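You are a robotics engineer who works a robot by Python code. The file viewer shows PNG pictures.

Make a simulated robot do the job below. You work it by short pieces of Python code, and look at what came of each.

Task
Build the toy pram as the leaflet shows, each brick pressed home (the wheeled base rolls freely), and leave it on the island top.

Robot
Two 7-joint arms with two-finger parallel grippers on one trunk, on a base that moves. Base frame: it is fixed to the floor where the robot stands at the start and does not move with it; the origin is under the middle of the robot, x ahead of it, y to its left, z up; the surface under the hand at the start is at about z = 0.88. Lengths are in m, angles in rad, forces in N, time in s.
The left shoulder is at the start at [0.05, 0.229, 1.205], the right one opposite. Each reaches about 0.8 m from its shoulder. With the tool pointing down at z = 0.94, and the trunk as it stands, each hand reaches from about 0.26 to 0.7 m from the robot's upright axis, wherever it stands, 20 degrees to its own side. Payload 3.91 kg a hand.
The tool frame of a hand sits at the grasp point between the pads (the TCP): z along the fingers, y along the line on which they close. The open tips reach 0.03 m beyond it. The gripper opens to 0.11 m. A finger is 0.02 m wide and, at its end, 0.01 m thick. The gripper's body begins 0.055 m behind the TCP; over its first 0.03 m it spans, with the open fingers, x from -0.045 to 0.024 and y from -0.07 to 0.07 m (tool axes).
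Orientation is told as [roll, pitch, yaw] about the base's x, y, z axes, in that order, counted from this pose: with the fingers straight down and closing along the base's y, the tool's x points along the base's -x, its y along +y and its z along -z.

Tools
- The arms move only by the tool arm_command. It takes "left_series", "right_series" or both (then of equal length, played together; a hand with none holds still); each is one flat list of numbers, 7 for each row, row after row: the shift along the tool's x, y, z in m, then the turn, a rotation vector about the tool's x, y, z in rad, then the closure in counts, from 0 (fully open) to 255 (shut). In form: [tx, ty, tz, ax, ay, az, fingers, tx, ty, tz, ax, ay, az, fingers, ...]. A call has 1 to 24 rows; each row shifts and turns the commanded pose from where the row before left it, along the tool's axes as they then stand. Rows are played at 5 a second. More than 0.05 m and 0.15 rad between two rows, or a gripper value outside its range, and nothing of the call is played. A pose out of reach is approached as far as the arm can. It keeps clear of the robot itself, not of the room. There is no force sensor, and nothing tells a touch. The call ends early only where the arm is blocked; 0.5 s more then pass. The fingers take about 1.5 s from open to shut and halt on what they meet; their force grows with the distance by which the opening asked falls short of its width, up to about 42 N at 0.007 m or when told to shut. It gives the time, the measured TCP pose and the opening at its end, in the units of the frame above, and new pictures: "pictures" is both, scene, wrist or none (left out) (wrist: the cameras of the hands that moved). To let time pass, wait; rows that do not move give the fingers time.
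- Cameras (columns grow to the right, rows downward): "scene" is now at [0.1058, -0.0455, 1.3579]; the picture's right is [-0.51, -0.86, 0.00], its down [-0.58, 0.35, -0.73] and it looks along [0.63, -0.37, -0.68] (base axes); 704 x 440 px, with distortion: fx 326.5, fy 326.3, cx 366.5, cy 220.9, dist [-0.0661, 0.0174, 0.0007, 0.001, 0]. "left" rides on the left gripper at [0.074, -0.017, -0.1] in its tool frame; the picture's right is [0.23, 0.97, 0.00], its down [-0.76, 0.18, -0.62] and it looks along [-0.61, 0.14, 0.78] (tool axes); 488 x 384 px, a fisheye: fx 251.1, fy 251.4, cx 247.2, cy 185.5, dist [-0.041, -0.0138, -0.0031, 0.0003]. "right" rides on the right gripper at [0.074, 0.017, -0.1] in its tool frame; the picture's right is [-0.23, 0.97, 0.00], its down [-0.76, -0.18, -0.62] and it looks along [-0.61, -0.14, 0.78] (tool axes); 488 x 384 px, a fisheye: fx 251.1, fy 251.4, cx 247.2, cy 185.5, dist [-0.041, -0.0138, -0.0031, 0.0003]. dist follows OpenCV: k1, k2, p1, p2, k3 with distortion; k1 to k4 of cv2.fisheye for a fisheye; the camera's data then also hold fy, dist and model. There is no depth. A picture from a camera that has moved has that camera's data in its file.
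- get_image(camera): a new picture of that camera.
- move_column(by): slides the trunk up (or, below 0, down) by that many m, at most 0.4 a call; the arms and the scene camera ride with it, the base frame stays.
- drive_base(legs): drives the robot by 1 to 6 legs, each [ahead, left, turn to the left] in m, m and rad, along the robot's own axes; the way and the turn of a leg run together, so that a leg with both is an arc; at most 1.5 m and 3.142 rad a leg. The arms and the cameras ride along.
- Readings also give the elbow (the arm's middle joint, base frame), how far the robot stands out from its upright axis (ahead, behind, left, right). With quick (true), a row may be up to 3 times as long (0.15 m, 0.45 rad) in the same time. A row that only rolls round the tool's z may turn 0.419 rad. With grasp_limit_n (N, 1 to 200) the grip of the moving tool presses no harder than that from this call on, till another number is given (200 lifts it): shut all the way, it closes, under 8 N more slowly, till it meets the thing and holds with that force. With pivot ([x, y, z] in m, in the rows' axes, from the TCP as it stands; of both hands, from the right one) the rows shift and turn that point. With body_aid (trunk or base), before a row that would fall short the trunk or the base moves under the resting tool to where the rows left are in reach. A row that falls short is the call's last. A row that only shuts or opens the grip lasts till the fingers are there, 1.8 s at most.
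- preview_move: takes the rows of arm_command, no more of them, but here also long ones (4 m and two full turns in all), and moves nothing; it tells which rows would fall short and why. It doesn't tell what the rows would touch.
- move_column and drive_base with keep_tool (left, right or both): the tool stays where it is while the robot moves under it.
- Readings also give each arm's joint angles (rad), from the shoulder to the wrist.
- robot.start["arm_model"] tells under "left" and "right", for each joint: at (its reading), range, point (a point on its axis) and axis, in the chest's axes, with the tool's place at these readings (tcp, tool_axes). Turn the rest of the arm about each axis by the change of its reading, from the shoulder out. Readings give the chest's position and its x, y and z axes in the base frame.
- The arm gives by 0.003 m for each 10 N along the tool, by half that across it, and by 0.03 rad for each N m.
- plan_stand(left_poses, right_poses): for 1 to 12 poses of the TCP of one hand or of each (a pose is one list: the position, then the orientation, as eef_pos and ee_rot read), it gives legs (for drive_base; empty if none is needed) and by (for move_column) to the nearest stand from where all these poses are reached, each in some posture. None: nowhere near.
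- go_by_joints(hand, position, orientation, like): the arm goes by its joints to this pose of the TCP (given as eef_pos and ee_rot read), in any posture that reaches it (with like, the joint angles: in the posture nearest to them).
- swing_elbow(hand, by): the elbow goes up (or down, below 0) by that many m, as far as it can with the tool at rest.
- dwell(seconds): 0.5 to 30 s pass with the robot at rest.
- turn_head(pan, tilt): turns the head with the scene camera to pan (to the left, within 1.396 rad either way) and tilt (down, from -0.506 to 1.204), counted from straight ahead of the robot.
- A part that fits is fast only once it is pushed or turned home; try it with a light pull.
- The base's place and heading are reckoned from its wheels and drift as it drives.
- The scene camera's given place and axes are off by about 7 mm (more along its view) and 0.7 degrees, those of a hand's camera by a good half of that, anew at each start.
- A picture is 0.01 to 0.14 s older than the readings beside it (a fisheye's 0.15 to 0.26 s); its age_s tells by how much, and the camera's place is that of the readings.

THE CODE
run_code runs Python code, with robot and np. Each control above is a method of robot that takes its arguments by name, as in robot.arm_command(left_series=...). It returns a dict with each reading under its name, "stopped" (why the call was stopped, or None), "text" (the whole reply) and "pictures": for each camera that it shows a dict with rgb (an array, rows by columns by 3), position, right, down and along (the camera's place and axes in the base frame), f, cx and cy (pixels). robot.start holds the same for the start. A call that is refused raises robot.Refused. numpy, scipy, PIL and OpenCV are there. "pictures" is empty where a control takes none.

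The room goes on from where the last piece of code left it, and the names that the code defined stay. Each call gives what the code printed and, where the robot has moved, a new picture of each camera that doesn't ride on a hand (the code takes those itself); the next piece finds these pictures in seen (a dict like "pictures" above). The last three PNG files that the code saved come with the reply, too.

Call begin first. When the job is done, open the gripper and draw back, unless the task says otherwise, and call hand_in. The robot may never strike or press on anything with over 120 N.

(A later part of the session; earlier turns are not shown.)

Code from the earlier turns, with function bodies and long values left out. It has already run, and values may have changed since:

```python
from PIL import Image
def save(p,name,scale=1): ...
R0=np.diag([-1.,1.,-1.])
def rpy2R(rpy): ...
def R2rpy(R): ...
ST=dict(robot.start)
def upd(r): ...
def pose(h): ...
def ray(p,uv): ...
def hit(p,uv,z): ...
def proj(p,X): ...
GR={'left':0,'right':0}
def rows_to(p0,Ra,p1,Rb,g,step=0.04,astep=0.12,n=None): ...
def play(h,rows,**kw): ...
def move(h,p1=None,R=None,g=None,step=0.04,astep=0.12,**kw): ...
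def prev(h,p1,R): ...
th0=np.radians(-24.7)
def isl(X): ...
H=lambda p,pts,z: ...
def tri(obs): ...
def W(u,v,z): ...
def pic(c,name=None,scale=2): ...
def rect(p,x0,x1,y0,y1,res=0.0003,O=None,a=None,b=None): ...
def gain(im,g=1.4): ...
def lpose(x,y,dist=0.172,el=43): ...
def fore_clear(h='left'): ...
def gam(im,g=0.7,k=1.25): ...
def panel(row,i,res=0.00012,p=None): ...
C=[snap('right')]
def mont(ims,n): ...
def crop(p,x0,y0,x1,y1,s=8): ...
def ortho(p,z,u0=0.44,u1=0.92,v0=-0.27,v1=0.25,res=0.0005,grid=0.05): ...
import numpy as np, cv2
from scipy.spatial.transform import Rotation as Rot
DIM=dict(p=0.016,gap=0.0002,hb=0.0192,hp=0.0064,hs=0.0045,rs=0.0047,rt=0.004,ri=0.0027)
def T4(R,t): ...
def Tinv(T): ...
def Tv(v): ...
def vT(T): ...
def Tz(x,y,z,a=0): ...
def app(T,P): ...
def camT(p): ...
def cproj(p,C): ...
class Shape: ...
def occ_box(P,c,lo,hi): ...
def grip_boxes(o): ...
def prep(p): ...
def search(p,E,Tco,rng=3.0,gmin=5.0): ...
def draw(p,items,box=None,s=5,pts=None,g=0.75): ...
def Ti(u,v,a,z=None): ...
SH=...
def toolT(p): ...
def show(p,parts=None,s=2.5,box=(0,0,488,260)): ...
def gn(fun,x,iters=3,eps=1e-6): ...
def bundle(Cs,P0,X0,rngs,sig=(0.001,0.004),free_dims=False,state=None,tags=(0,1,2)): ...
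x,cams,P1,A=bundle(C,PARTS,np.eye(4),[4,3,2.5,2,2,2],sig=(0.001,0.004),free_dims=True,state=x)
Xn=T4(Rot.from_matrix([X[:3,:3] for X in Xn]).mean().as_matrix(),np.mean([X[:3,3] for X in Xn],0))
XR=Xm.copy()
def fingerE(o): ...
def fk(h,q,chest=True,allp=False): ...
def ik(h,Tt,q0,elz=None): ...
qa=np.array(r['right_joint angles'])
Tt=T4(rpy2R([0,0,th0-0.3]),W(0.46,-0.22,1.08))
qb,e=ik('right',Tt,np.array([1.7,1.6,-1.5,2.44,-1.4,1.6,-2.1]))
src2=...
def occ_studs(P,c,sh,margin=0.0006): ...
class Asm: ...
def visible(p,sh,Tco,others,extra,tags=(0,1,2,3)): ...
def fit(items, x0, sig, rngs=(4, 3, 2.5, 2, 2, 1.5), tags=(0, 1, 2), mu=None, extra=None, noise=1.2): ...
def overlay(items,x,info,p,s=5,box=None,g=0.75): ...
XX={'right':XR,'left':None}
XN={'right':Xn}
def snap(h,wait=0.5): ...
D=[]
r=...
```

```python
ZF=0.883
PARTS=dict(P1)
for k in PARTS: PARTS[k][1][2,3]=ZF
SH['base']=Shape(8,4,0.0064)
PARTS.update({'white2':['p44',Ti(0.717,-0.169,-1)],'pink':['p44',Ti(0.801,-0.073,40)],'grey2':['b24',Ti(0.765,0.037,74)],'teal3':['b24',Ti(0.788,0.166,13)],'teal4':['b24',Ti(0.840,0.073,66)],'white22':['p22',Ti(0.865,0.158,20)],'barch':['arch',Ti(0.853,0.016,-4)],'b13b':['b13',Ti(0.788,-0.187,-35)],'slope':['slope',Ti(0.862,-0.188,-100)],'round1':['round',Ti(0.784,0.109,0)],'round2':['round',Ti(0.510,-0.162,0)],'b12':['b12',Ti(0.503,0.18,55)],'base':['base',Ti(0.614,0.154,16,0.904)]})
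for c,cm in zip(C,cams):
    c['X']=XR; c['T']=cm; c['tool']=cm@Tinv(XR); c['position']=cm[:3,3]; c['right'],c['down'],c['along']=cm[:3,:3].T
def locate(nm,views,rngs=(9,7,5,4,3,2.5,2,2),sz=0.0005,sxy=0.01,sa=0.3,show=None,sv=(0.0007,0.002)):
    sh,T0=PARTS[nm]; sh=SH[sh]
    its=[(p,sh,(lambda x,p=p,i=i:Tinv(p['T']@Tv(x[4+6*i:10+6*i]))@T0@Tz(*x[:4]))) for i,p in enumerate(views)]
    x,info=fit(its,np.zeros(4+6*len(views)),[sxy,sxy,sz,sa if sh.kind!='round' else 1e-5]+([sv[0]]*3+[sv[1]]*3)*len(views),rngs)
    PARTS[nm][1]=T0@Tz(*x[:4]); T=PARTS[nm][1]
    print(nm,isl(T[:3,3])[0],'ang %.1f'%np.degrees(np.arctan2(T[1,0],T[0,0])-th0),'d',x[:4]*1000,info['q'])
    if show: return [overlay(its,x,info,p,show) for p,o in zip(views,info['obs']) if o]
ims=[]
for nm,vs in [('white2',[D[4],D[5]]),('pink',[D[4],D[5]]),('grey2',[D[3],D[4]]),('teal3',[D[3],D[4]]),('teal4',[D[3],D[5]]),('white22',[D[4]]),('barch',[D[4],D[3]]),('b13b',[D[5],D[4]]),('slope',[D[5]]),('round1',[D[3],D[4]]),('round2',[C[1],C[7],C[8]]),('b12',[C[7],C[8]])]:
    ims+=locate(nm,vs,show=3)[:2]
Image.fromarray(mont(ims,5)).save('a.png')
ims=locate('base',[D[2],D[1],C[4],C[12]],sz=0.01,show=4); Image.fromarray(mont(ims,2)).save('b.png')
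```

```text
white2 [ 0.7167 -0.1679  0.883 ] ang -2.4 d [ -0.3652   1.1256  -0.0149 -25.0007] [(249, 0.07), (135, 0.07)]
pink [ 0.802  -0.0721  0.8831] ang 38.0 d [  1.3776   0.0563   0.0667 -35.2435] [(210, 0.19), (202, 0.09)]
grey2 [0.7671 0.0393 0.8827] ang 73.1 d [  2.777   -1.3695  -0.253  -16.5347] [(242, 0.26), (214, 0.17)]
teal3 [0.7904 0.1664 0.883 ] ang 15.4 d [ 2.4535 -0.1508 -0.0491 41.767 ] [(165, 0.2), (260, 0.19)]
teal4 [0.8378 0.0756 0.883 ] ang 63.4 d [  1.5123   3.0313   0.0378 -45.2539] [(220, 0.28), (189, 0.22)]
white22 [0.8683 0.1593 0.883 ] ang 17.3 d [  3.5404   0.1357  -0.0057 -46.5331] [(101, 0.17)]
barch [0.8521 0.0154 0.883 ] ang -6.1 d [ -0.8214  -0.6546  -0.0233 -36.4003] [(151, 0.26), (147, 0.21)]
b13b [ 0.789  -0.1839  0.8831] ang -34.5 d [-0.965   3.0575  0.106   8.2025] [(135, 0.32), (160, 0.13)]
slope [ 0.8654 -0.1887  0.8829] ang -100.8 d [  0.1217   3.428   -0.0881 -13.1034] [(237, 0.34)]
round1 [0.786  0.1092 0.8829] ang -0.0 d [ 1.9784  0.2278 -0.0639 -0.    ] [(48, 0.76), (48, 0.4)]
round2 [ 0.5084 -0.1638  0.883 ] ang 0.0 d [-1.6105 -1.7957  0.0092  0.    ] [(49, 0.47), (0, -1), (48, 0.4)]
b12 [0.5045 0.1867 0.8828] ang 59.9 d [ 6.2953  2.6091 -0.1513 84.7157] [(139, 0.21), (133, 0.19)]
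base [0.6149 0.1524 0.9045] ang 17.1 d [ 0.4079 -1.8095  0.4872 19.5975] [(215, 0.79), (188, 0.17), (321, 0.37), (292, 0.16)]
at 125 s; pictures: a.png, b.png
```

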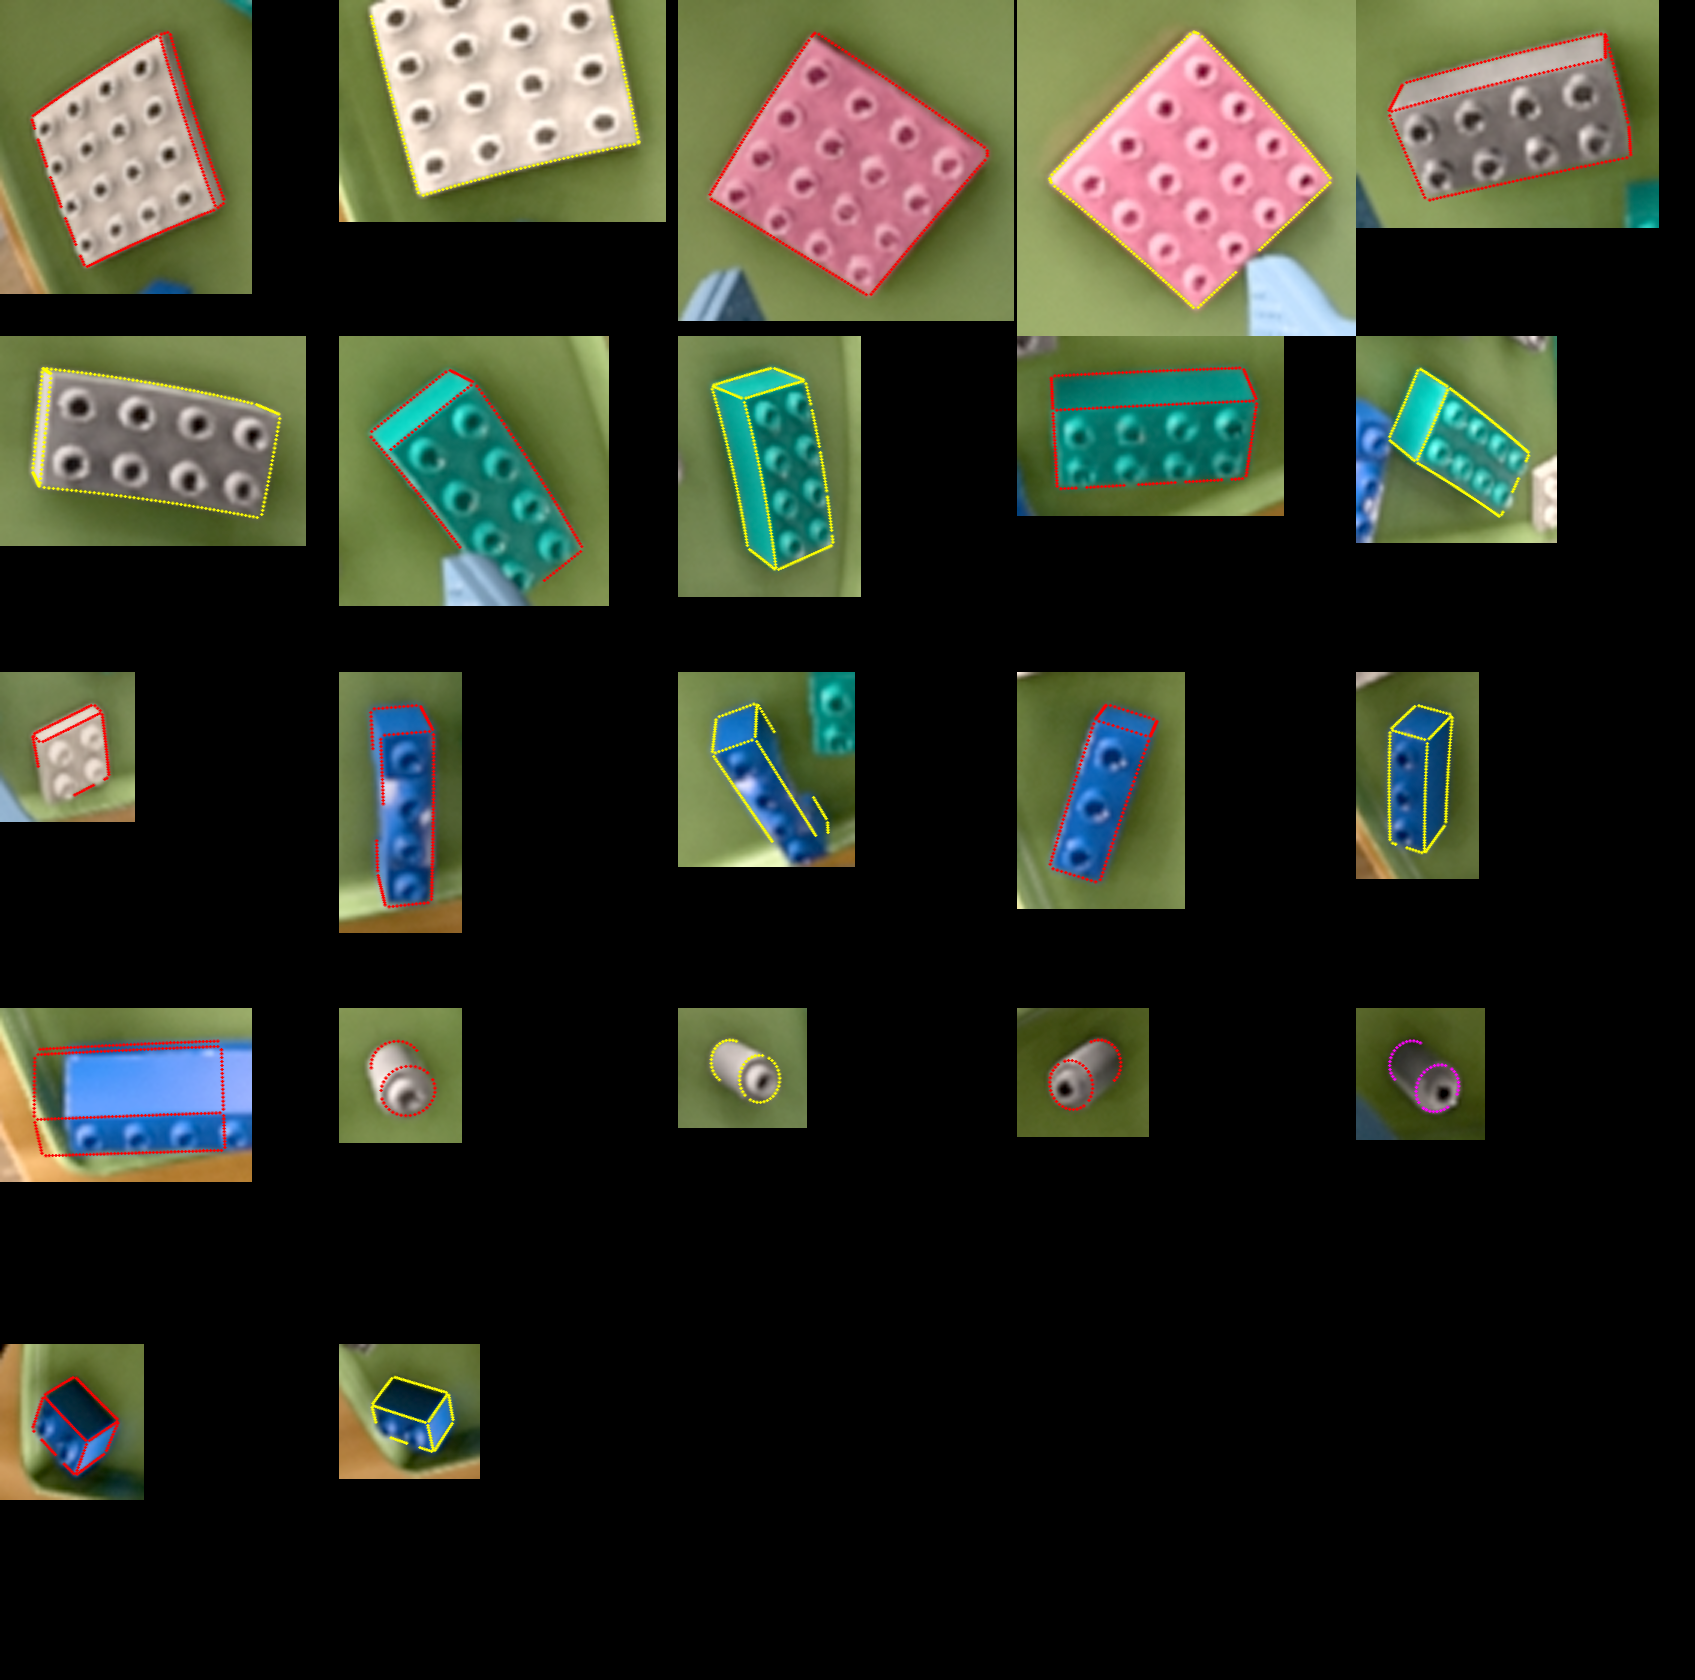

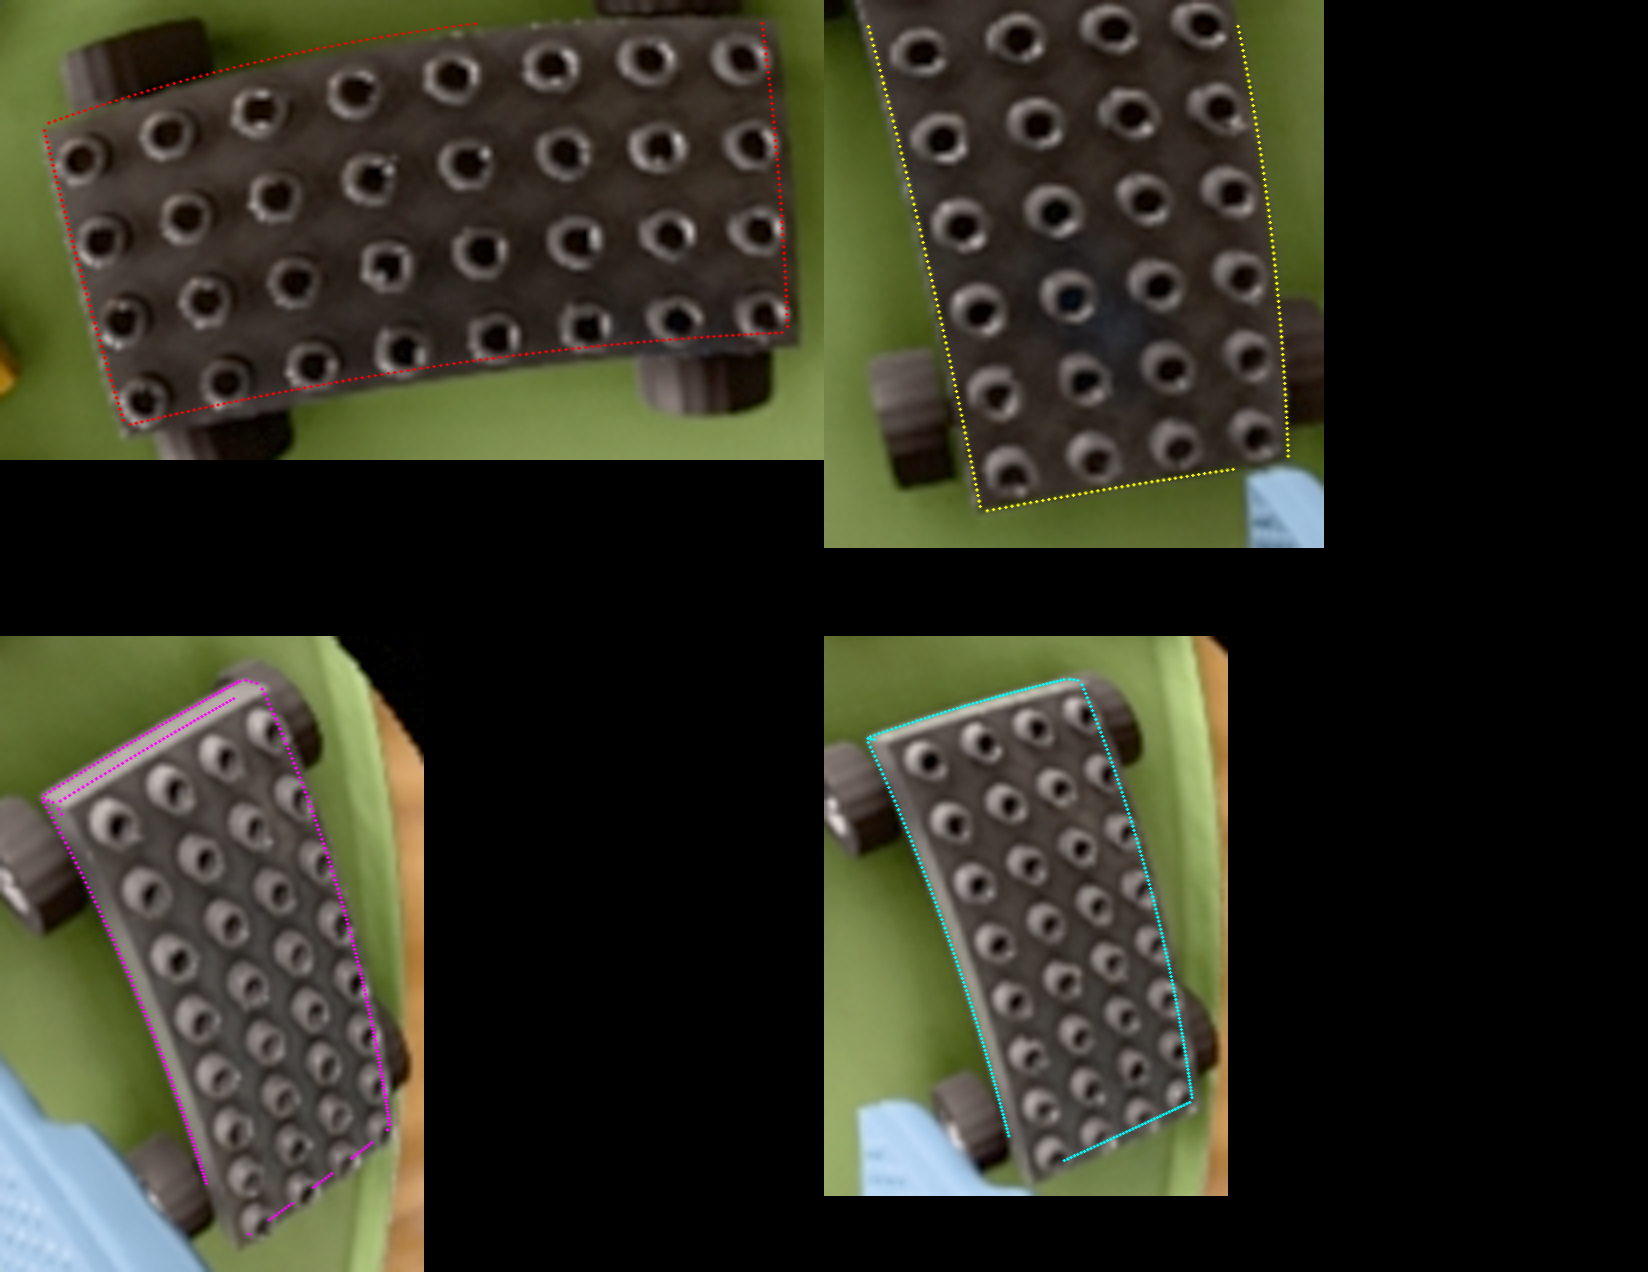

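```python
PARTS['slope'][1]=Ti(0.8635,-0.176,-100.8)
ims=locate('slope',[D[5]],show=4)
for hb in (0.008,0.0096,0.011,0.0128):
    SH['base']=Shape(8,4,hb); PARTS['base'][1]=Ti(0.6155,0.1515,17,0.9145-hb)
    print(hb); i2=locate('base',[D[2],D[1],C[4],C[12],C[1],C[8]],sz=0.01,show=3,rngs=(5,4,3,2,2,2))
    if hb==0.0096: keep=(i2,PARTS['base'][1])
Image.fromarray(mont(keep[0]+ims,3)).save('b.png')
SH['base']=Shape(8,4,0.0096); PARTS['base'][1]=keep[1]
# stud holes
for hs in (0.003,0.0035,0.004,0.0045,0.005):
    DIM['hs']=hs; o=[]
    for nm in ('grey1','white1','teal1'):
        s0=SH[PARTS[nm][0]]; sh=Shape(s0.nx,s0.ny,s0.h)
        for c in C:
            T=Tinv(c['T'])@PARTS[nm][1]; E,_=visible(c,sh,T,[],[(grip_boxes(0.11),Tinv(XR))],(3,))
            if len(E)<10: continue
            q,n,w,off=search(c,E,T,2); 
            dz=((cproj(c,app(T,E[:,:3]+[0,0,0.001]))-cproj(c,app(T,E[:,:3])))*n).sum(1); dr=((cproj(c,app(T,E[:,:3]-0.001*E[:,9:12]))-cproj(c,app(T,E[:,:3])))*n).sum(1)
            o.append(np.c_[dz,dr,off][w>0.5])
    o=np.vstack(o); s=np.linalg.lstsq(o[:,:2],o[:,2],rcond=None)[0]; print(hs,len(o),s,np.std(o[:,2]-o[:,:2]@s))
```

```text
slope [ 0.8669 -0.1775  0.8831] ang -101.1 d [ 0.8833  3.6031  0.1424 -4.8274] [(258, 0.24)]
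0.008
base [0.6152 0.1517 0.9065] ang 16.9 d [-0.2746  0.2976  0.0376 -1.2025] [(279, 0.2), (187, 0.38), (371, 0.52), (339, 0.25), (312, 0.71), (242, 0.41)]
0.0096
base [0.6154 0.1523 0.9046] ang 16.9 d [ 0.1483  0.7461 -0.2654 -1.1457] [(279, 0.2), (188, 0.28), (407, 0.34), (388, 0.26), (322, 0.34), (246, 0.29)]
0.011
base [0.6156 0.1527 0.9028] ang 17.0 d [ 0.4191  1.1437 -0.6682 -0.6252] [(278, 0.19), (188, 0.24), (426, 0.13), (397, 0.13), (333, 0.16), (248, 0.13)]
0.0128
base [0.6158 0.1531 0.9005] ang 17.0 d [ 0.7188  1.4753 -1.1613 -0.1717] [(278, 0.2), (188, 0.21), (429, 0.25), (406, 0.19), (337, 0.33), (249, 0.27)]
0.003 4041 [ 0.4573 -0.3422] 0.4272315284860708
0.0035 4032 [-0.016  -0.3406] 0.4288160056570013
0.004 4014 [-0.4877 -0.343 ] 0.42986119431922815
0.0045 4001 [-0.9549 -0.3537] 0.43655928970039337
0.005 3976 [-1.4034 -0.3649] 0.44080726070225995
at 125 s; pictures: b.png
```

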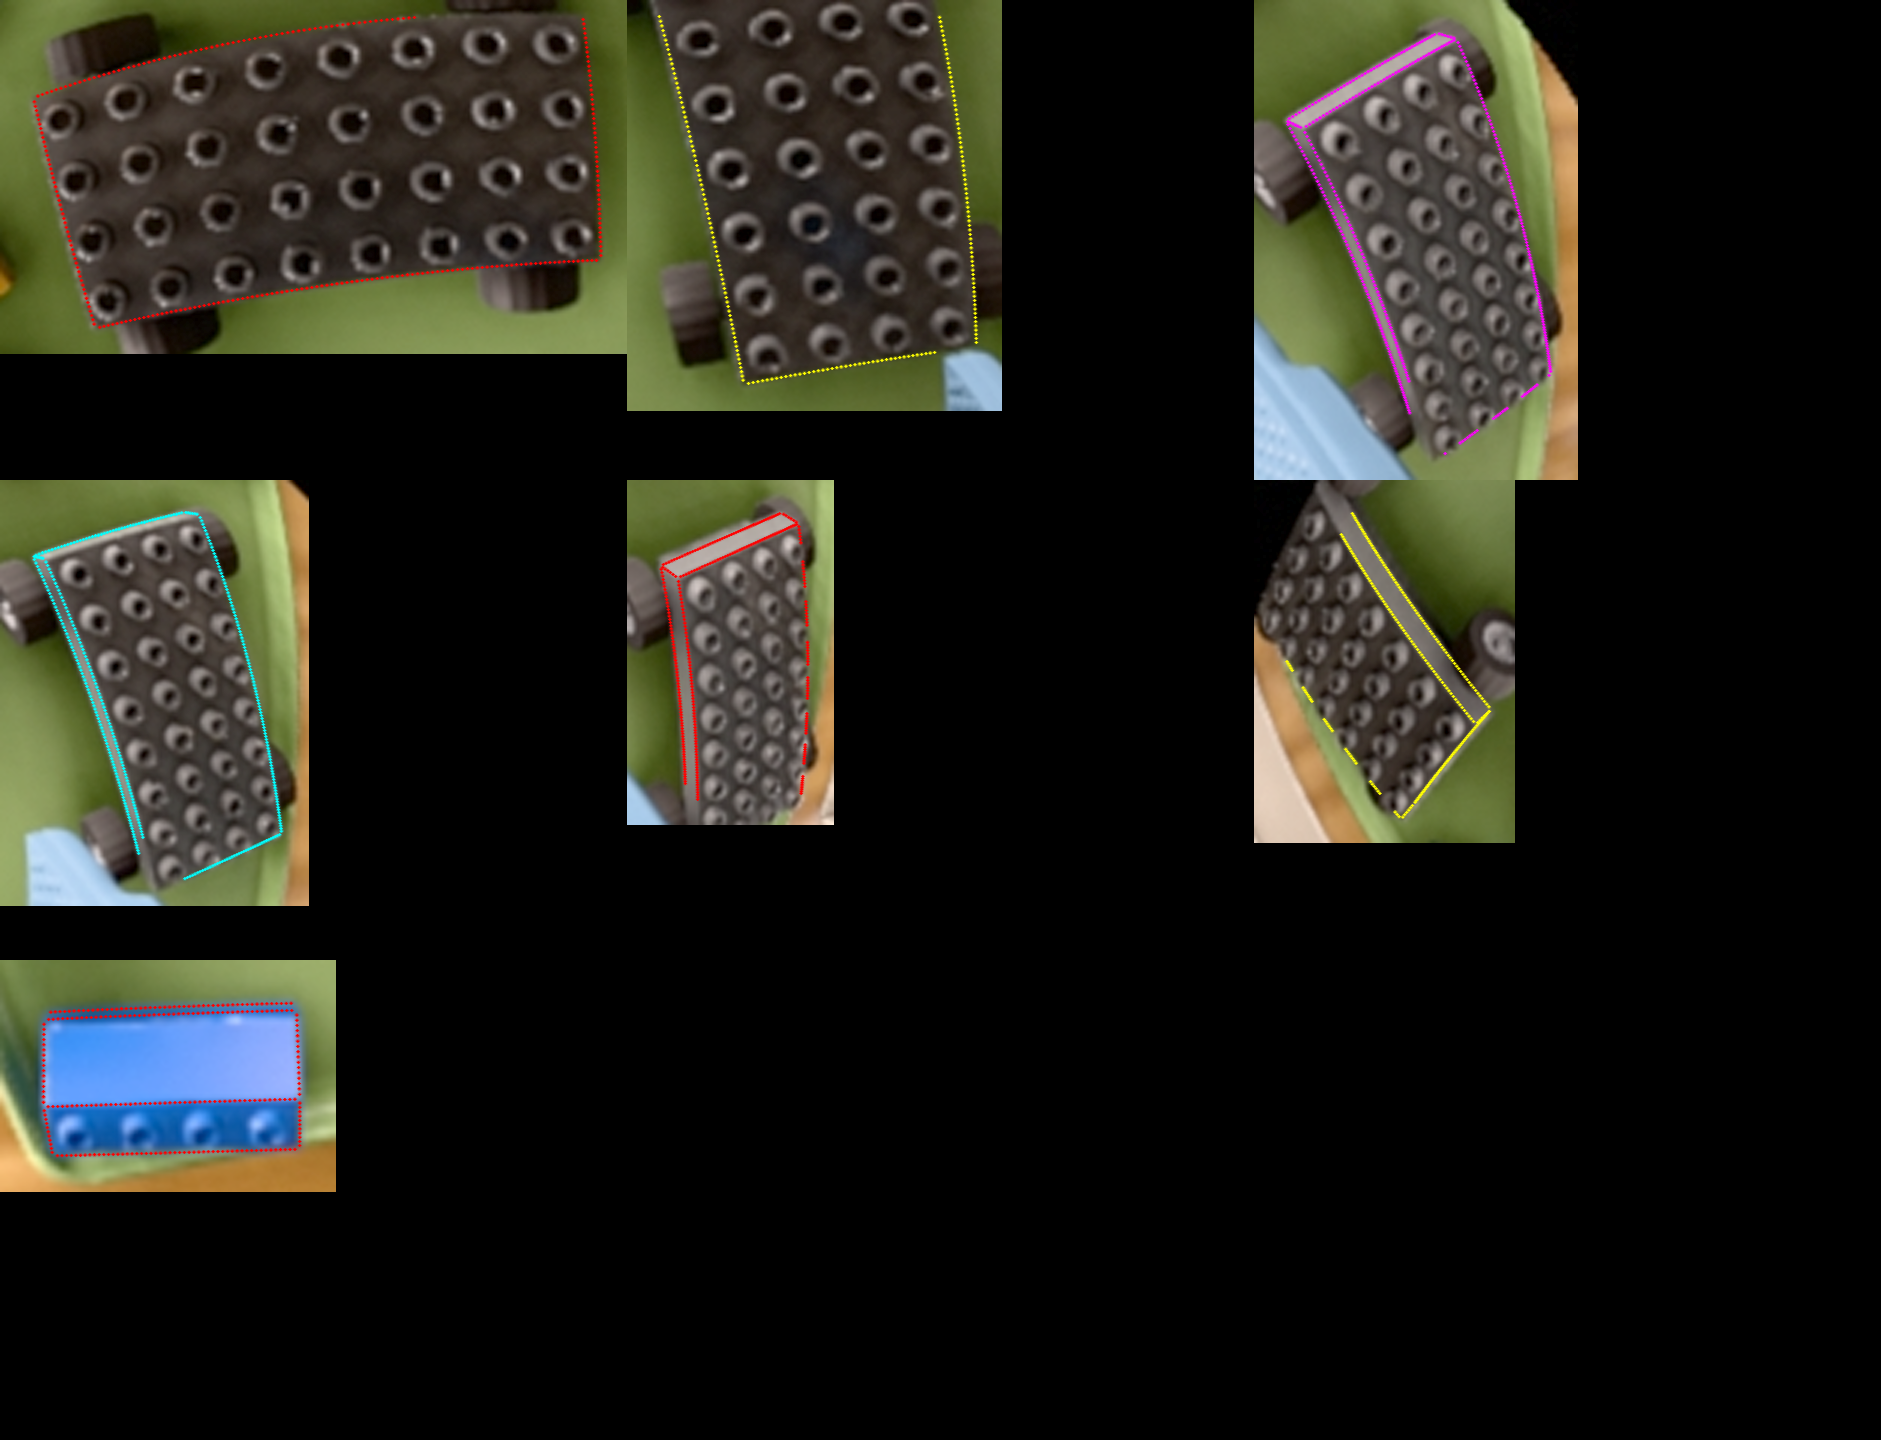

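```python
DIM.update(hs=0.0035,ri=0.00236,rr=0.0072,h0=0.0045)
SH={'b24':Shape(4,2,DIM['hb']),'p44':Shape(4,4,DIM['hp']),'p22':Shape(2,2,DIM['hp']),'b13':Shape(3,1,DIM['hb']),'b12':Shape(2,1,DIM['hb']),'tile':Shape(4,2,DIM['hp'],'tile'),'arch':Shape(4,1,DIM['hb'],'arch'),'slope':Shape(4,2,DIM['hb'],'slope'),'round':Shape(1,1,DIM['hb'],'round'),'base':Shape(8,4,0.0112)}
PARTS['base'][1]=Ti(0.6156,0.1527,17,0.9138-0.0112)
def localize(p,nms=None,rngs=(5,3,2,2)):
    nms=nms or [k for k in PARTS if PARTS[k][0] not in('round','slope')]
    Tc=Tinv(p['T']); keep=[]
    for k in nms:
        c=app(Tc,PARTS[k][1][:3,3][None]); uv=cproj(p,c)[0]
        if c[0,2]>0 and 0<uv[0]<488 and -20<uv[1]<250: keep.append(k)
    Xi=Tinv(p['X'])
    its=[(p,SH[PARTS[k][0]],(lambda x,k=k:Xi@Tinv(p['tool']@Tv(x))@PARTS[k][1])) for k in keep]
    x,info=fit(its,np.zeros(6),[0.003]*3+[0.01]*3,rngs)
    return p['tool']@Tv(x),info
r=move('right',W(0.60,-0.02,0.98),[0,0,th0]); p=snap('right'); T0_,info=localize(p); print(info['q'],info['sd']*1000)
cum=np.zeros(6)
for d in [[0,0,0,0,0,0],[.0005,0,0,0,0,0],[.0005,0,0,0,0,0],[-.0005,0,0,0,0,0],[0,.0005,0,0,0,0],[0,.0005,0,0,0,0],[0,-.0005,0,0,0,0],[0,0,.001,0,0,0],[0,0,.005,0,0,0],[0,0,-.005,0,0,0],[0,0,0,0,0,.01],[0,0,0,0,0,-.005],[0,0,0,.005,0,0],[0,0,0,0,.005,0]]:
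    r=upd(robot.arm_command(right_series=d+[0])); p=snap('right'); T,info=localize(p); cum+=d
    print('cmd',cum*1000,'vis',(vT(Tinv(T0_)@T)*1000).round(2),'cam',(vT(Tinv(T0_)@p['tool'])*1000).round(1),'rd',(vT(Tinv(T0_)@toolT(p))*1000).round(1))
```

```text
[(165, 0.2), (76, 0.34), (214, 0.15), (159, 0.21), (172, 0.31), (41, 0.22), (201, 0.29), (166, 0.4), (31, 0.76), (0, -1), (0, -1), (0, -1), (407, 0.22)] [0.134  0.1281 0.1008 0.9677 1.4681 0.4912]
cmd [0. 0. 0. 0. 0. 0.] vis [-0.38 -0.27 -0.02 -0.19  0.11  0.39] cam [ 0.2 -0.7 -0.6 -2.2 -1.1 -0.4] rd [-0.6 -0.7 -0.5 -3.6 -0.8 -0.4]
cmd [0.5 0.  0.  0.  0.  0. ] vis [ 0.43  0.97  1.02 -0.71 -0.19  0.07] cam [ 1.   0.3  0.3 -3.3 -0.3 -1.5] rd [-0.4  0.2 -0.4 -3.6 -0.8 -0.4]
cmd [1. 0. 0. 0. 0. 0.] vis [ 0.13  1.89  1.   -0.54  0.34  0.15] cam [ 1.5  1.6  0.8 -1.2  0.5 -0.9] rd [ 0.2  1.9  1.1 -3.6 -0.8 -0.4]
cmd [0.5 0.  0.  0.  0.  0. ] vis [ 0.13  1.93  1.02 -0.59  0.46 -0.01] cam [ 1.5  1.5  0.8 -1.3  0.6 -0.9] rd [ 0.2  1.9  1.1 -3.6 -0.8 -0.4]
cmd [0.5 0.5 0.  0.  0.  0. ] vis [ 0.16  1.91  2.09 -0.52  0.46  0.23] cam [ 0.   1.7  2.2 -2.  -2.   0.6] rd [ 0.2  0.9  1.2 -3.6 -0.8 -0.4]
cmd [0.5 1.  0.  0.  0.  0. ] vis [ 0.52  3.08  1.56 -0.31  0.22 -0.07] cam [ 0.4  2.5  1.7 -3.5 -0.7 -1.1] rd [-0.4  3.1  0.6 -3.6 -0.8 -0.4]
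cmd [0.5 0.5 0.  0.  0.  0. ] vis [ 0.55  2.96  1.6  -0.4   0.52  0.05] cam [ 0.5  2.5  1.7 -3.4 -0.7 -1. ] rd [-0.4  3.1  0.6 -3.6 -0.8 -0.4]
cmd [0.5 0.5 1.  0.  0.  0. ] vis [ 0.9   1.98  2.57 -1.1  -0.19 -0.29] cam [ 1.   1.5  0.9 -3.1  0.6 -2.3] rd [ 0.2  1.5  1.4 -3.6 -0.8 -0.4]
cmd [0.5 0.5 6.  0.  0.  0. ] vis [ 0.86  2.01  7.61 -0.63  0.65  0.  ] cam [ 1.1  2.1  7.2 -3.4 -0.9  0.2] rd [ 1.   1.3  7.7 -3.6 -0.8 -0.4]
cmd [0.5 0.5 1.  0.  0.  0. ] vis [ 0.8   2.53  3.28 -0.63 -0.08 -0.25] cam [ 0.2  2.7  3.1 -3.7 -3.5 -1. ] rd [ 0.3  1.7  2.2 -3.6 -0.8 -0.4]
cmd [ 0.5  0.5  1.   0.   0.  10. ] vis [ 0.73  2.42  3.27 -0.17 -0.09  9.38] cam [ 1.   1.9  2.5 -3.3 -2.7  8. ] rd [ 0.3  1.7  2.2 -1.5 -2.7 10.6]
cmd [0.5 0.5 1.  0.  0.  5. ] vis [ 0.79  2.5   3.3  -0.31 -0.07  8.68] cam [ 1.   1.9  2.5 -3.3 -2.7  7.7] rd [ 0.3  1.7  2.2 -1.5 -2.7 10.6]
cmd [0.5 0.5 1.  5.  0.  5. ] vis [ 0.74  2.52  2.28 -0.21  0.24  8.79] cam [ 2.1  1.8  2.2 -1.7 -0.3  8.4] rd [ 1.   1.3  2.5 -1.5 -2.7 10.6]
cmd [0.5 0.5 1.  5.  5.  5. ] vis [0.52 2.56 2.27 2.93 9.82 2.78] cam [0.6 1.7 2.4 0.4 7.6 2.8] rd [ 0.8  1.2  2.5 -0.6  9.2  0.6]
at 141 s; pictures: scene
```

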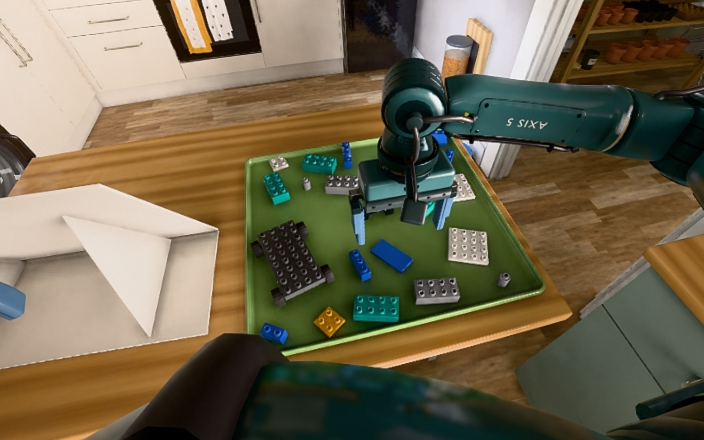

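```python
NM=['tile','b13a','white1','teal2','black','base','grey1','teal1']
p=snap('right'); T0_,info=localize(p,NM); cum=np.zeros(6)
def rep(tag):
    p=snap('right',0.5); T,info=localize(p,NM,(4,2.5,2,2))
    print(tag,cum[:3]*1000,'vis',(vT(Tinv(T0_)@T)*1000).round(2),'base',((T[:3,3]-T0_[:3,3])*1000).round(2),'chest',ST['chest position'],'q',ST['right_joint angles'])
for i in range(3): upd(robot.dwell(seconds=1)); rep('dwell')
for i in range(4): upd(robot.arm_command(right_series=[0]*7)); rep('zero')
for i in range(8): upd(robot.arm_command(right_series=[0.0003,0,0,0,0,0,0])); cum[0]+=0.0003; rep('x')
for i in range(5): upd(robot.arm_command(right_series=[0,0,-0.004,0,0,0,0,0,0,0.004,0,0,0,0])); rep('updown')
```

```text
dwell [0. 0. 0.] vis [-0.06  0.03 -0.04 -0.29  0.6  -0.29] base [ 0.07 -0.    0.04] chest [0.2365, 0.0222, 1.2092] q [1.311, 0.731, -1.414, 2.025, -1.749, 1.646, -1.861]
dwell [0. 0. 0.] vis [-0.04  0.01 -0.03 -0.26  0.15 -0.22] base [ 0.04 -0.01  0.03] chest [0.2365, 0.0222, 1.2092] q [1.311, 0.731, -1.414, 2.025, -1.749, 1.646, -1.861]
dwell [0. 0. 0.] vis [-0.04  0.01 -0.02 -0.19  0.23 -0.15] base [ 0.04 -0.01  0.02] chest [0.2365, 0.0222, 1.2092] q [1.311, 0.731, -1.414, 2.025, -1.749, 1.646, -1.861]
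zero [0. 0. 0.] vis [-0.04 -0.   -0.02 -0.27  0.26 -0.18] base [ 0.04 -0.02  0.02] chest [0.2365, 0.0222, 1.2092] q [1.311, 0.731, -1.414, 2.025, -1.749, 1.646, -1.861]
zero [0. 0. 0.] vis [-0.05 -0.   -0.03 -0.34  0.41 -0.25] base [ 0.04 -0.02  0.03] chest [0.2365, 0.0222, 1.2092] q [1.311, 0.731, -1.414, 2.025, -1.749, 1.646, -1.861]
zero [0. 0. 0.] vis [-0.04 -0.02 -0.03 -0.45  0.31 -0.24] base [ 0.02 -0.04  0.03] chest [0.2365, 0.0222, 1.2092] q [1.311, 0.731, -1.414, 2.025, -1.749, 1.646, -1.861]
zero [0. 0. 0.] vis [-0.02 -0.02 -0.04 -0.45  0.15 -0.2 ] base [ 0.01 -0.03  0.04] chest [0.2365, 0.0222, 1.2092] q [1.311, 0.731, -1.414, 2.025, -1.749, 1.646, -1.861]
x [0.3 0.  0. ] vis [-0.03 -0.02 -0.04 -0.53  0.16 -0.24] base [ 0.01 -0.03  0.04] chest [0.2365, 0.0222, 1.2092] q [1.311, 0.731, -1.414, 2.025, -1.749, 1.646, -1.861]
x [0.6 0.  0. ] vis [-0.03  0.   -0.03 -0.34  0.23 -0.21] base [ 0.03 -0.01  0.03] chest [0.2365, 0.0222, 1.2092] q [1.311, 0.731, -1.414, 2.025, -1.749, 1.646, -1.861]
x [0.9 0.  0. ] vis [-0.03 -0.   -0.04 -0.39  0.14 -0.24] base [ 0.02 -0.01  0.04] chest [0.2365, 0.0222, 1.2092] q [1.311, 0.731, -1.414, 2.025, -1.749, 1.646, -1.861]
x [1.2 0.  0. ] vis [ 0.97  0.26  0.01 -0.36  1.08 -0.32] base [-0.77  0.64 -0.01] chest [0.2365, 0.0222, 1.2092] q [1.309, 0.731, -1.414, 2.028, -1.751, 1.646, -1.857]
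x [1.5 0.  0. ] vis [ 0.93  0.26 -0.03  0.06  0.7  -0.07] base [-0.73  0.62  0.03] chest [0.2365, 0.0222, 1.2092] q [1.309, 0.731, -1.414, 2.028, -1.751, 1.646, -1.857]
x [1.8 0.  0. ] vis [ 1.48  0.4   0.48 -0.53 -0.1  -0.01] base [-1.18  0.98 -0.47] chest [0.2365, 0.0222, 1.2092] q [1.309, 0.731, -1.414, 2.03, -1.751, 1.646, -1.855]
x [2.1 0.  0. ] vis [ 2.62 -0.24  0.43 -0.43  0.89 -0.27] base [-2.48  0.88 -0.42] chest [0.2365, 0.0222, 1.2092] q [1.307, 0.735, -1.414, 2.035, -1.751, 1.646, -1.854]
x [2.4 0.  0. ] vis [ 2.62 -0.3   0.47 -0.12  0.94 -0.01] base [-2.51  0.82 -0.45] chest [0.2365, 0.0222, 1.2092] q [1.307, 0.735, -1.414, 2.035, -1.751, 1.646, -1.854]
updown [2.4 0.  0. ] vis [ 2.61  0.35  0.69 -0.93  0.02 -0.36] base [-2.23  1.41 -0.68] chest [0.2365, 0.0222, 1.2092] q [1.307, 0.733, -1.414, 2.033, -1.752, 1.646, -1.854]
updown [2.4 0.  0. ] vis [ 2.62  0.29  0.65 -0.71  0.21 -0.37] base [-2.26  1.35 -0.64] chest [0.2365, 0.0222, 1.2092] q [1.307, 0.733, -1.414, 2.033, -1.752, 1.646, -1.854]
updown [2.4 0.  0. ] vis [ 2.59  0.27  1.   -0.6   0.49 -0.13] base [-2.25  1.32 -0.99] chest [0.2365, 0.0222, 1.2092] q [1.306, 0.733, -1.414, 2.033, -1.752, 1.646, -1.854]
updown [2.4 0.  0. ] vis [ 1.83  0.17  1.19 -0.78  1.42 -0.34] base [-1.6   0.92 -1.18] chest [0.2365, 0.0222, 1.2092] q [1.306, 0.733, -1.414, 2.032, -1.754, 1.644, -1.855]
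updown [2.4 0.  0. ] vis [ 1.95  0.34  1.53 -0.55  0.91 -0.2 ] base [-1.64  1.12 -1.52] chest [0.2365, 0.0222, 1.2092] q [1.306, 0.733, -1.414, 2.032, -1.754, 1.644, -1.855]
at 163 s; pictures: scene
```

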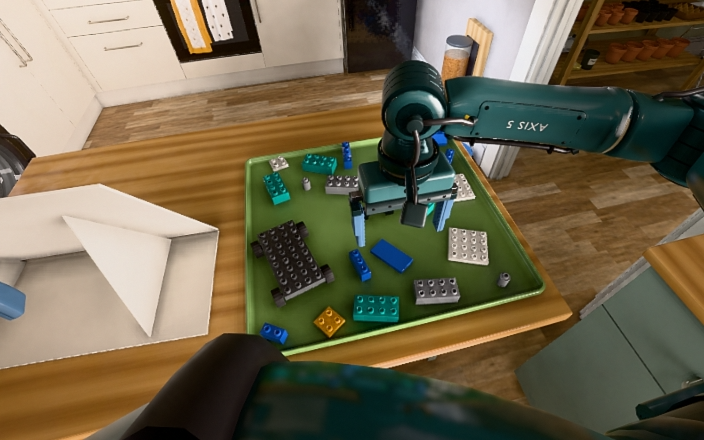

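```python
HB,HP,Z0=0.0192,0.0064,0.0112
hp=np.pi/2
TG={'greyA':('b24',Tz(0.032,0,Z0,hp)),'greyB':('b24',Tz(-0.032,0,Z0,hp)),
 'whiteA':('p44',Tz(0.032,0,Z0+HB)),'whiteB':('p44',Tz(-0.032,0,Z0+HB)),
 'tealL':('b24',Tz(0,0.016,Z0+HB+HP)),'tealR':('b24',Tz(0,-0.016,Z0+HB+HP)),
 'tealA':('b24',Tz(0.048,0,Z0+HB+HP,hp)),'tealB':('b24',Tz(-0.048,0,Z0+HB+HP,hp)),
 'pink':('p44',Tz(-0.016,0,0.056)),'white22':('p22',Tz(0.032,0,0.056)),
 'b13L':('b13',Tz(0.04,0.024,0.056)),'b13R':('b13',Tz(0.04,-0.024,0.056)),'b12':('b12',Tz(0.056,0,0.056,hp)),
 'barch':('arch',Tz(0.024,0,0.0752,hp)),'slope':('slope',Tz(0.048,0,0.0752,hp)),
 'yellow':('p22',Tz(-0.016,0,0.0624)),'tile':('tile',Tz(0.032,0,0.0944,hp)),
 'roundL':('round',Tz(-0.056,0.024,0.056)),'roundR':('round',Tz(-0.056,-0.024,0.056)),'black':('arch',Tz(-0.056,0,0.0752,hp))}
WHEELS=[(np.array([sx*0.0496-0.0125,min(sy*0.035,sy*0.047),-0.0196]),np.array([sx*0.0496+0.0125,max(sy*0.035,sy*0.047),0.006])) for sx in(-1,1) for sy in(-1,1)]
def graspT(yaw,tip,dx=0,dy=0):   # tool in part frame; yaw 0: closes along the part's y, camera on the part's -x side
    return T4(Rot.from_rotvec([0,0,yaw]).as_matrix()@R0,[dx,dy,tip+0.03])
def width(sh,yaw): return 2*DIM['rr'] if sh.kind=='round' else (2*sh.b if abs(np.sin(yaw))<0.5 else 2*sh.a)
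def clearance(nm,yaw,o,dx=0,dy=0):
    T=PARTS[nm][1]@graspT(yaw,0.003,dx,dy); out=[]
    P=np.array([[x,sg*(o/2+y),0] for sg in(-1,1) for x in np.linspace(-.01,.01,9) for y in np.linspace(0,0.0105,5)]); P=app(T,P)
    Q=isl(P); out.append((min(Q[:,0].min()-0.482,0.886-Q[:,0].max(),Q[:,1].min()+0.21,0.214-Q[:,1].max()),'rim'))
    for k,(s,T2) in PARTS.items():
        if k==nm: continue
        q=np.abs(app(Tinv(T2),P)[:,:2])-[SH[s].a,SH[s].b+(0.016 if k=='base' else 0)]
        out.append((np.min(np.linalg.norm(np.maximum(q,0),axis=1)+np.minimum(q.max(1),0)),k))
    d,k=min(out); return round(d*1000,1),k
def ang(T): return (np.degrees(np.arctan2(T[1,0],T[0,0])-th0)+180)%360-180
for nm,(s,T) in PARTS.items():
    print(nm,isl(T[:3,3])[0,:2],'%.0f'%ang(T),'close y:',clearance(nm,0,width(SH[s],0)+0.01),'close x:',clearance(nm,hp,width(SH[s],hp)+0.01))
```

```text
grey1 [ 0.5153 -0.0553] 80 close y: (np.float64(0.6), 'rim') close x: (np.float64(10.4), 'teal1')
teal1 [0.509  0.0383] 74 close y: (np.float64(-6.0), 'rim') close x: (np.float64(4.4), 'yellow')
white1 [ 0.5839 -0.1395] -23 close y: (np.float64(22.9), 'rim') close x: (np.float64(29.2), 'grey1')
tile [ 0.595  -0.0092] 37 close y: (np.float64(15.1), 'b13a') close x: (np.float64(15.1), 'grey1')
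b13a [0.586 0.046] 13 close y: (np.float64(8.1), 'tile') close x: (np.float64(16.8), 'teal1')
yellow [0.507  0.1082] 37 close y: (np.float64(-1.9), 'rim') close x: (np.float64(-6.1), 'rim')
teal2 [ 0.6933 -0.0815] 35 close y: (np.float64(11.8), 'black') close x: (np.float64(20.0), 'pink')
black [ 0.6895 -0.0061] 92 close y: (np.float64(31.3), 'grey2') close x: (np.float64(2.5), 'teal2')
white2 [ 0.7167 -0.1679] -2 close y: (np.float64(-5.6), 'rim') close x: (np.float64(1.2), 'b13b')
pink [ 0.802  -0.0721] 38 close y: (np.float64(33.6), 'grey2') close x: (np.float64(34.7), 'teal2')
grey2 [0.7671 0.0393] 73 close y: (np.float64(17.2), 'teal4') close x: (np.float64(15.1), 'round1')
teal3 [0.7904 0.1664] 15 close y: (np.float64(14.7), 'rim') close x: (np.float64(9.6), 'white22')
teal4 [0.8378 0.0756] 63 close y: (np.float64(15.6), 'rim') close x: (np.float64(2.6), 'barch')
white22 [0.8683 0.1593] 17 close y: (np.float64(-1.2), 'rim') close x: (np.float64(-15.2), 'rim')
barch [0.8521 0.0154] -6 close y: (np.float64(6.3), 'teal4') close x: (np.float64(-14.3), 'rim')
b13b [ 0.789  -0.1839] -35 close y: (np.float64(1.1), 'rim') close x: (np.float64(-4.5), 'rim')
slope [ 0.8669 -0.1775] -101 close y: (np.float64(-13.6), 'rim') close x: (np.float64(-16.0), 'rim')
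round1 [0.786  0.1092] -0 close y: (np.float64(13.5), 'teal3') close x: (np.float64(20.8), 'teal4')
round2 [ 0.5084 -0.1638] 0 close y: (np.float64(16.4), 'rim') close x: (np.float64(3.7), 'rim')
b12 [0.5045 0.1867] 60 close y: (np.float64(-2.8), 'rim') close x: (np.float64(-4.8), 'rim')
base [0.6156 0.1527] 17 close y: (np.float64(13.0), 'rim') close x: (np.float64(19.5), 'yellow')
at 163 s; pictures: none, as the robot has not moved
```

```python
OPC=lambda o:int(round(255*(1-o/0.11)))
def tyaw(R):
    a=np.arctan2(-R[1,0],-R[0,0])-th0
    return (a-np.radians(-280))%(2*np.pi)+np.radians(-280)
def play(h,rows,**kw):
    r=None
    for i in range(0,len(rows),24):
        r=upd(robot.arm_command(**{h+'_series':[float(x) for row in rows[i:i+24] for x in row]},**kw))
        ex=[l for l in r['text'].split('\n') if not any(l.startswith(k) for k in('time','left','right','trunk','robot x','stands','chest','head'))]
        if ex or r['stopped']: print('NOTE',ex,r['stopped']); r['bad']=True; break
    return r
def curT(h): p,R=pose(h); return T4(R,p)
def gotoT(T,h='right',g=None,cur=None,step=0.04,astep=0.14,**kw):
    cur=curT(h) if cur is None else cur
    if g is not None: GR[h]=g
    rows=[]; a0,a1=tyaw(cur[:3,:3]),tyaw(T[:3,:3])
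    if h=='right' and abs(a1-a0)>2.5:
        Rm=Rot.from_rotvec([0,0,(a1-a0)/2]).as_matrix()@cur[:3,:3]; pm=(cur[:3,3]+T[:3,3])/2
        rows+=rows_to(cur[:3,3],cur[:3,:3],pm,Rm,GR[h],step,astep); cur=T4(Rm,pm)
    rows+=rows_to(cur[:3,3],cur[:3,:3],T[:3,3],T[:3,:3],GR[h],step,astep)
    return play(h,rows,**kw)
def rel(d,h='right',g=None,step=0.04,astep=0.14,**kw):  # d: 4x4 or 6-vector in tool frame
    d=np.array(d,float); d=Tv(np.r_[d,np.zeros(6-len(d))]) if d.ndim==1 else d
    if g is not None: GR[h]=g
    return play(h,rows_to(np.zeros(3),np.eye(3),d[:3,3],d[:3,:3],GR[h],step,astep),**kw)
def grip(o=None,h='right',g=None,**kw):
    GR[h]=OPC(o) if g is None else g
    r=play(h,[[0]*6+[GR[h]]],**kw); return r[h+'_opening']
def up(T,dz): T=T.copy(); T[2,3]+=dz; return T
def raise_to(z,h='right'):
    T=curT(h)
    if T[2,3]<z-0.002: return rel(np.r_[T[:3,:3].T@[0,0,z-T[2,3]]],h)
def see_part(nm,p,rngs=(6,4,3,2,2),tags=(0,1,2,3),sh=None):
    s,T0=PARTS[nm]; sh=sh or SH[s]; Xi=Tinv(p['X'])
    its=[(p,sh,lambda x:Xi@Tinv(p['tool']@Tv([0,0,x[3],x[4],x[5],0]))@T0@Tz(x[0],x[1],0,x[2]))]
    x,info=fit(its,np.zeros(6),[0.005,0.005,0.1 if sh.kind!='round' else 1e-5,0.0007,0.002,0.002],rngs,tags)
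    PARTS[nm][1]=T0@Tz(x[0],x[1],0,x[2]); p['toolf']=p['tool']@Tv([0,0,x[3],x[4],x[5],0])
    p['ov']=lambda s=5,box=None:overlay(its,x,info,p,s,box)
    return x,info
def fmt(T): v=vT(T); return 'mm %s  deg %s'%((v[:3]*1000).round(2),np.degrees(v[3:]).round(2))
ZT=1.0
def hover(nm,yaw,tip,extra=0.012,dx=0,dy=0,hz=0.03):
    global G,GN
    G=graspT(yaw,tip,dx,dy); GN=nm; sh=SH[PARTS[nm][0]]
    raise_to(ZT); Tg=PARTS[nm][1]@G; T=Tg.copy(); T[2,3]=max(ZT,curT('right')[2,3])
    r=gotoT(T,g=OPC(min(0.11,width(sh,yaw)+extra)))
    if r.get('bad'): return
    gotoT(up(Tg,hz)); p=snap('right'); x,info=see_part(nm,p)
    print('part shift',x*1000,info['q'],'open',ST['right_opening'],'to grasp',fmt(Tinv(p['toolf'])@PARTS[nm][1]@G),'q',ST['right_joint angles'])
    return p
def approach(p,hz,n=3,tol=0.0005):
    for i in range(n):
        rel(Tinv(p['toolf'])@up(PARTS[GN][1]@G,hz),step=0.01); p=snap('right'); x,info=see_part(GN,p,(3,2,2,1.5))
        e=Tinv(p['toolf'])@up(PARTS[GN][1]@G,hz); v=vT(e); print(' left',fmt(e),info['q'])
        if np.abs(v[:3]).max()<tol and np.abs(v[3:]).max()<0.01: break
    return p
p=hover('grey1',-hp,0.005)
p=approach(p,0.018)
Image.fromarray(p['ov'](3,(0,0,488,260))).save('a.png')
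```

```text
part shift [-0.6654  0.3923 -2.953  -0.8903  0.1815 -0.4619] [(306, 0.39)] open 0.0763 to grasp mm [-0.13 -0.41 29.07]  deg [-0.04  0.16  0.24] q [1.18, 0.941, -1.443, 2.342, -1.868, 1.593, -1.581]
 left mm [-0.69 -0.11  0.22]  deg [-0.01 -0.43 -0.34] [(301, 0.39)]
 left mm [-0.08  0.12  1.38]  deg [-0.08 -0.02  0.39] [(303, 0.6)]
 left mm [ 0.11 -0.75 -0.7 ]  deg [ 0.4   0.12 -0.19] [(299, 0.34)]
at 169 s; pictures: scene, a.png
```

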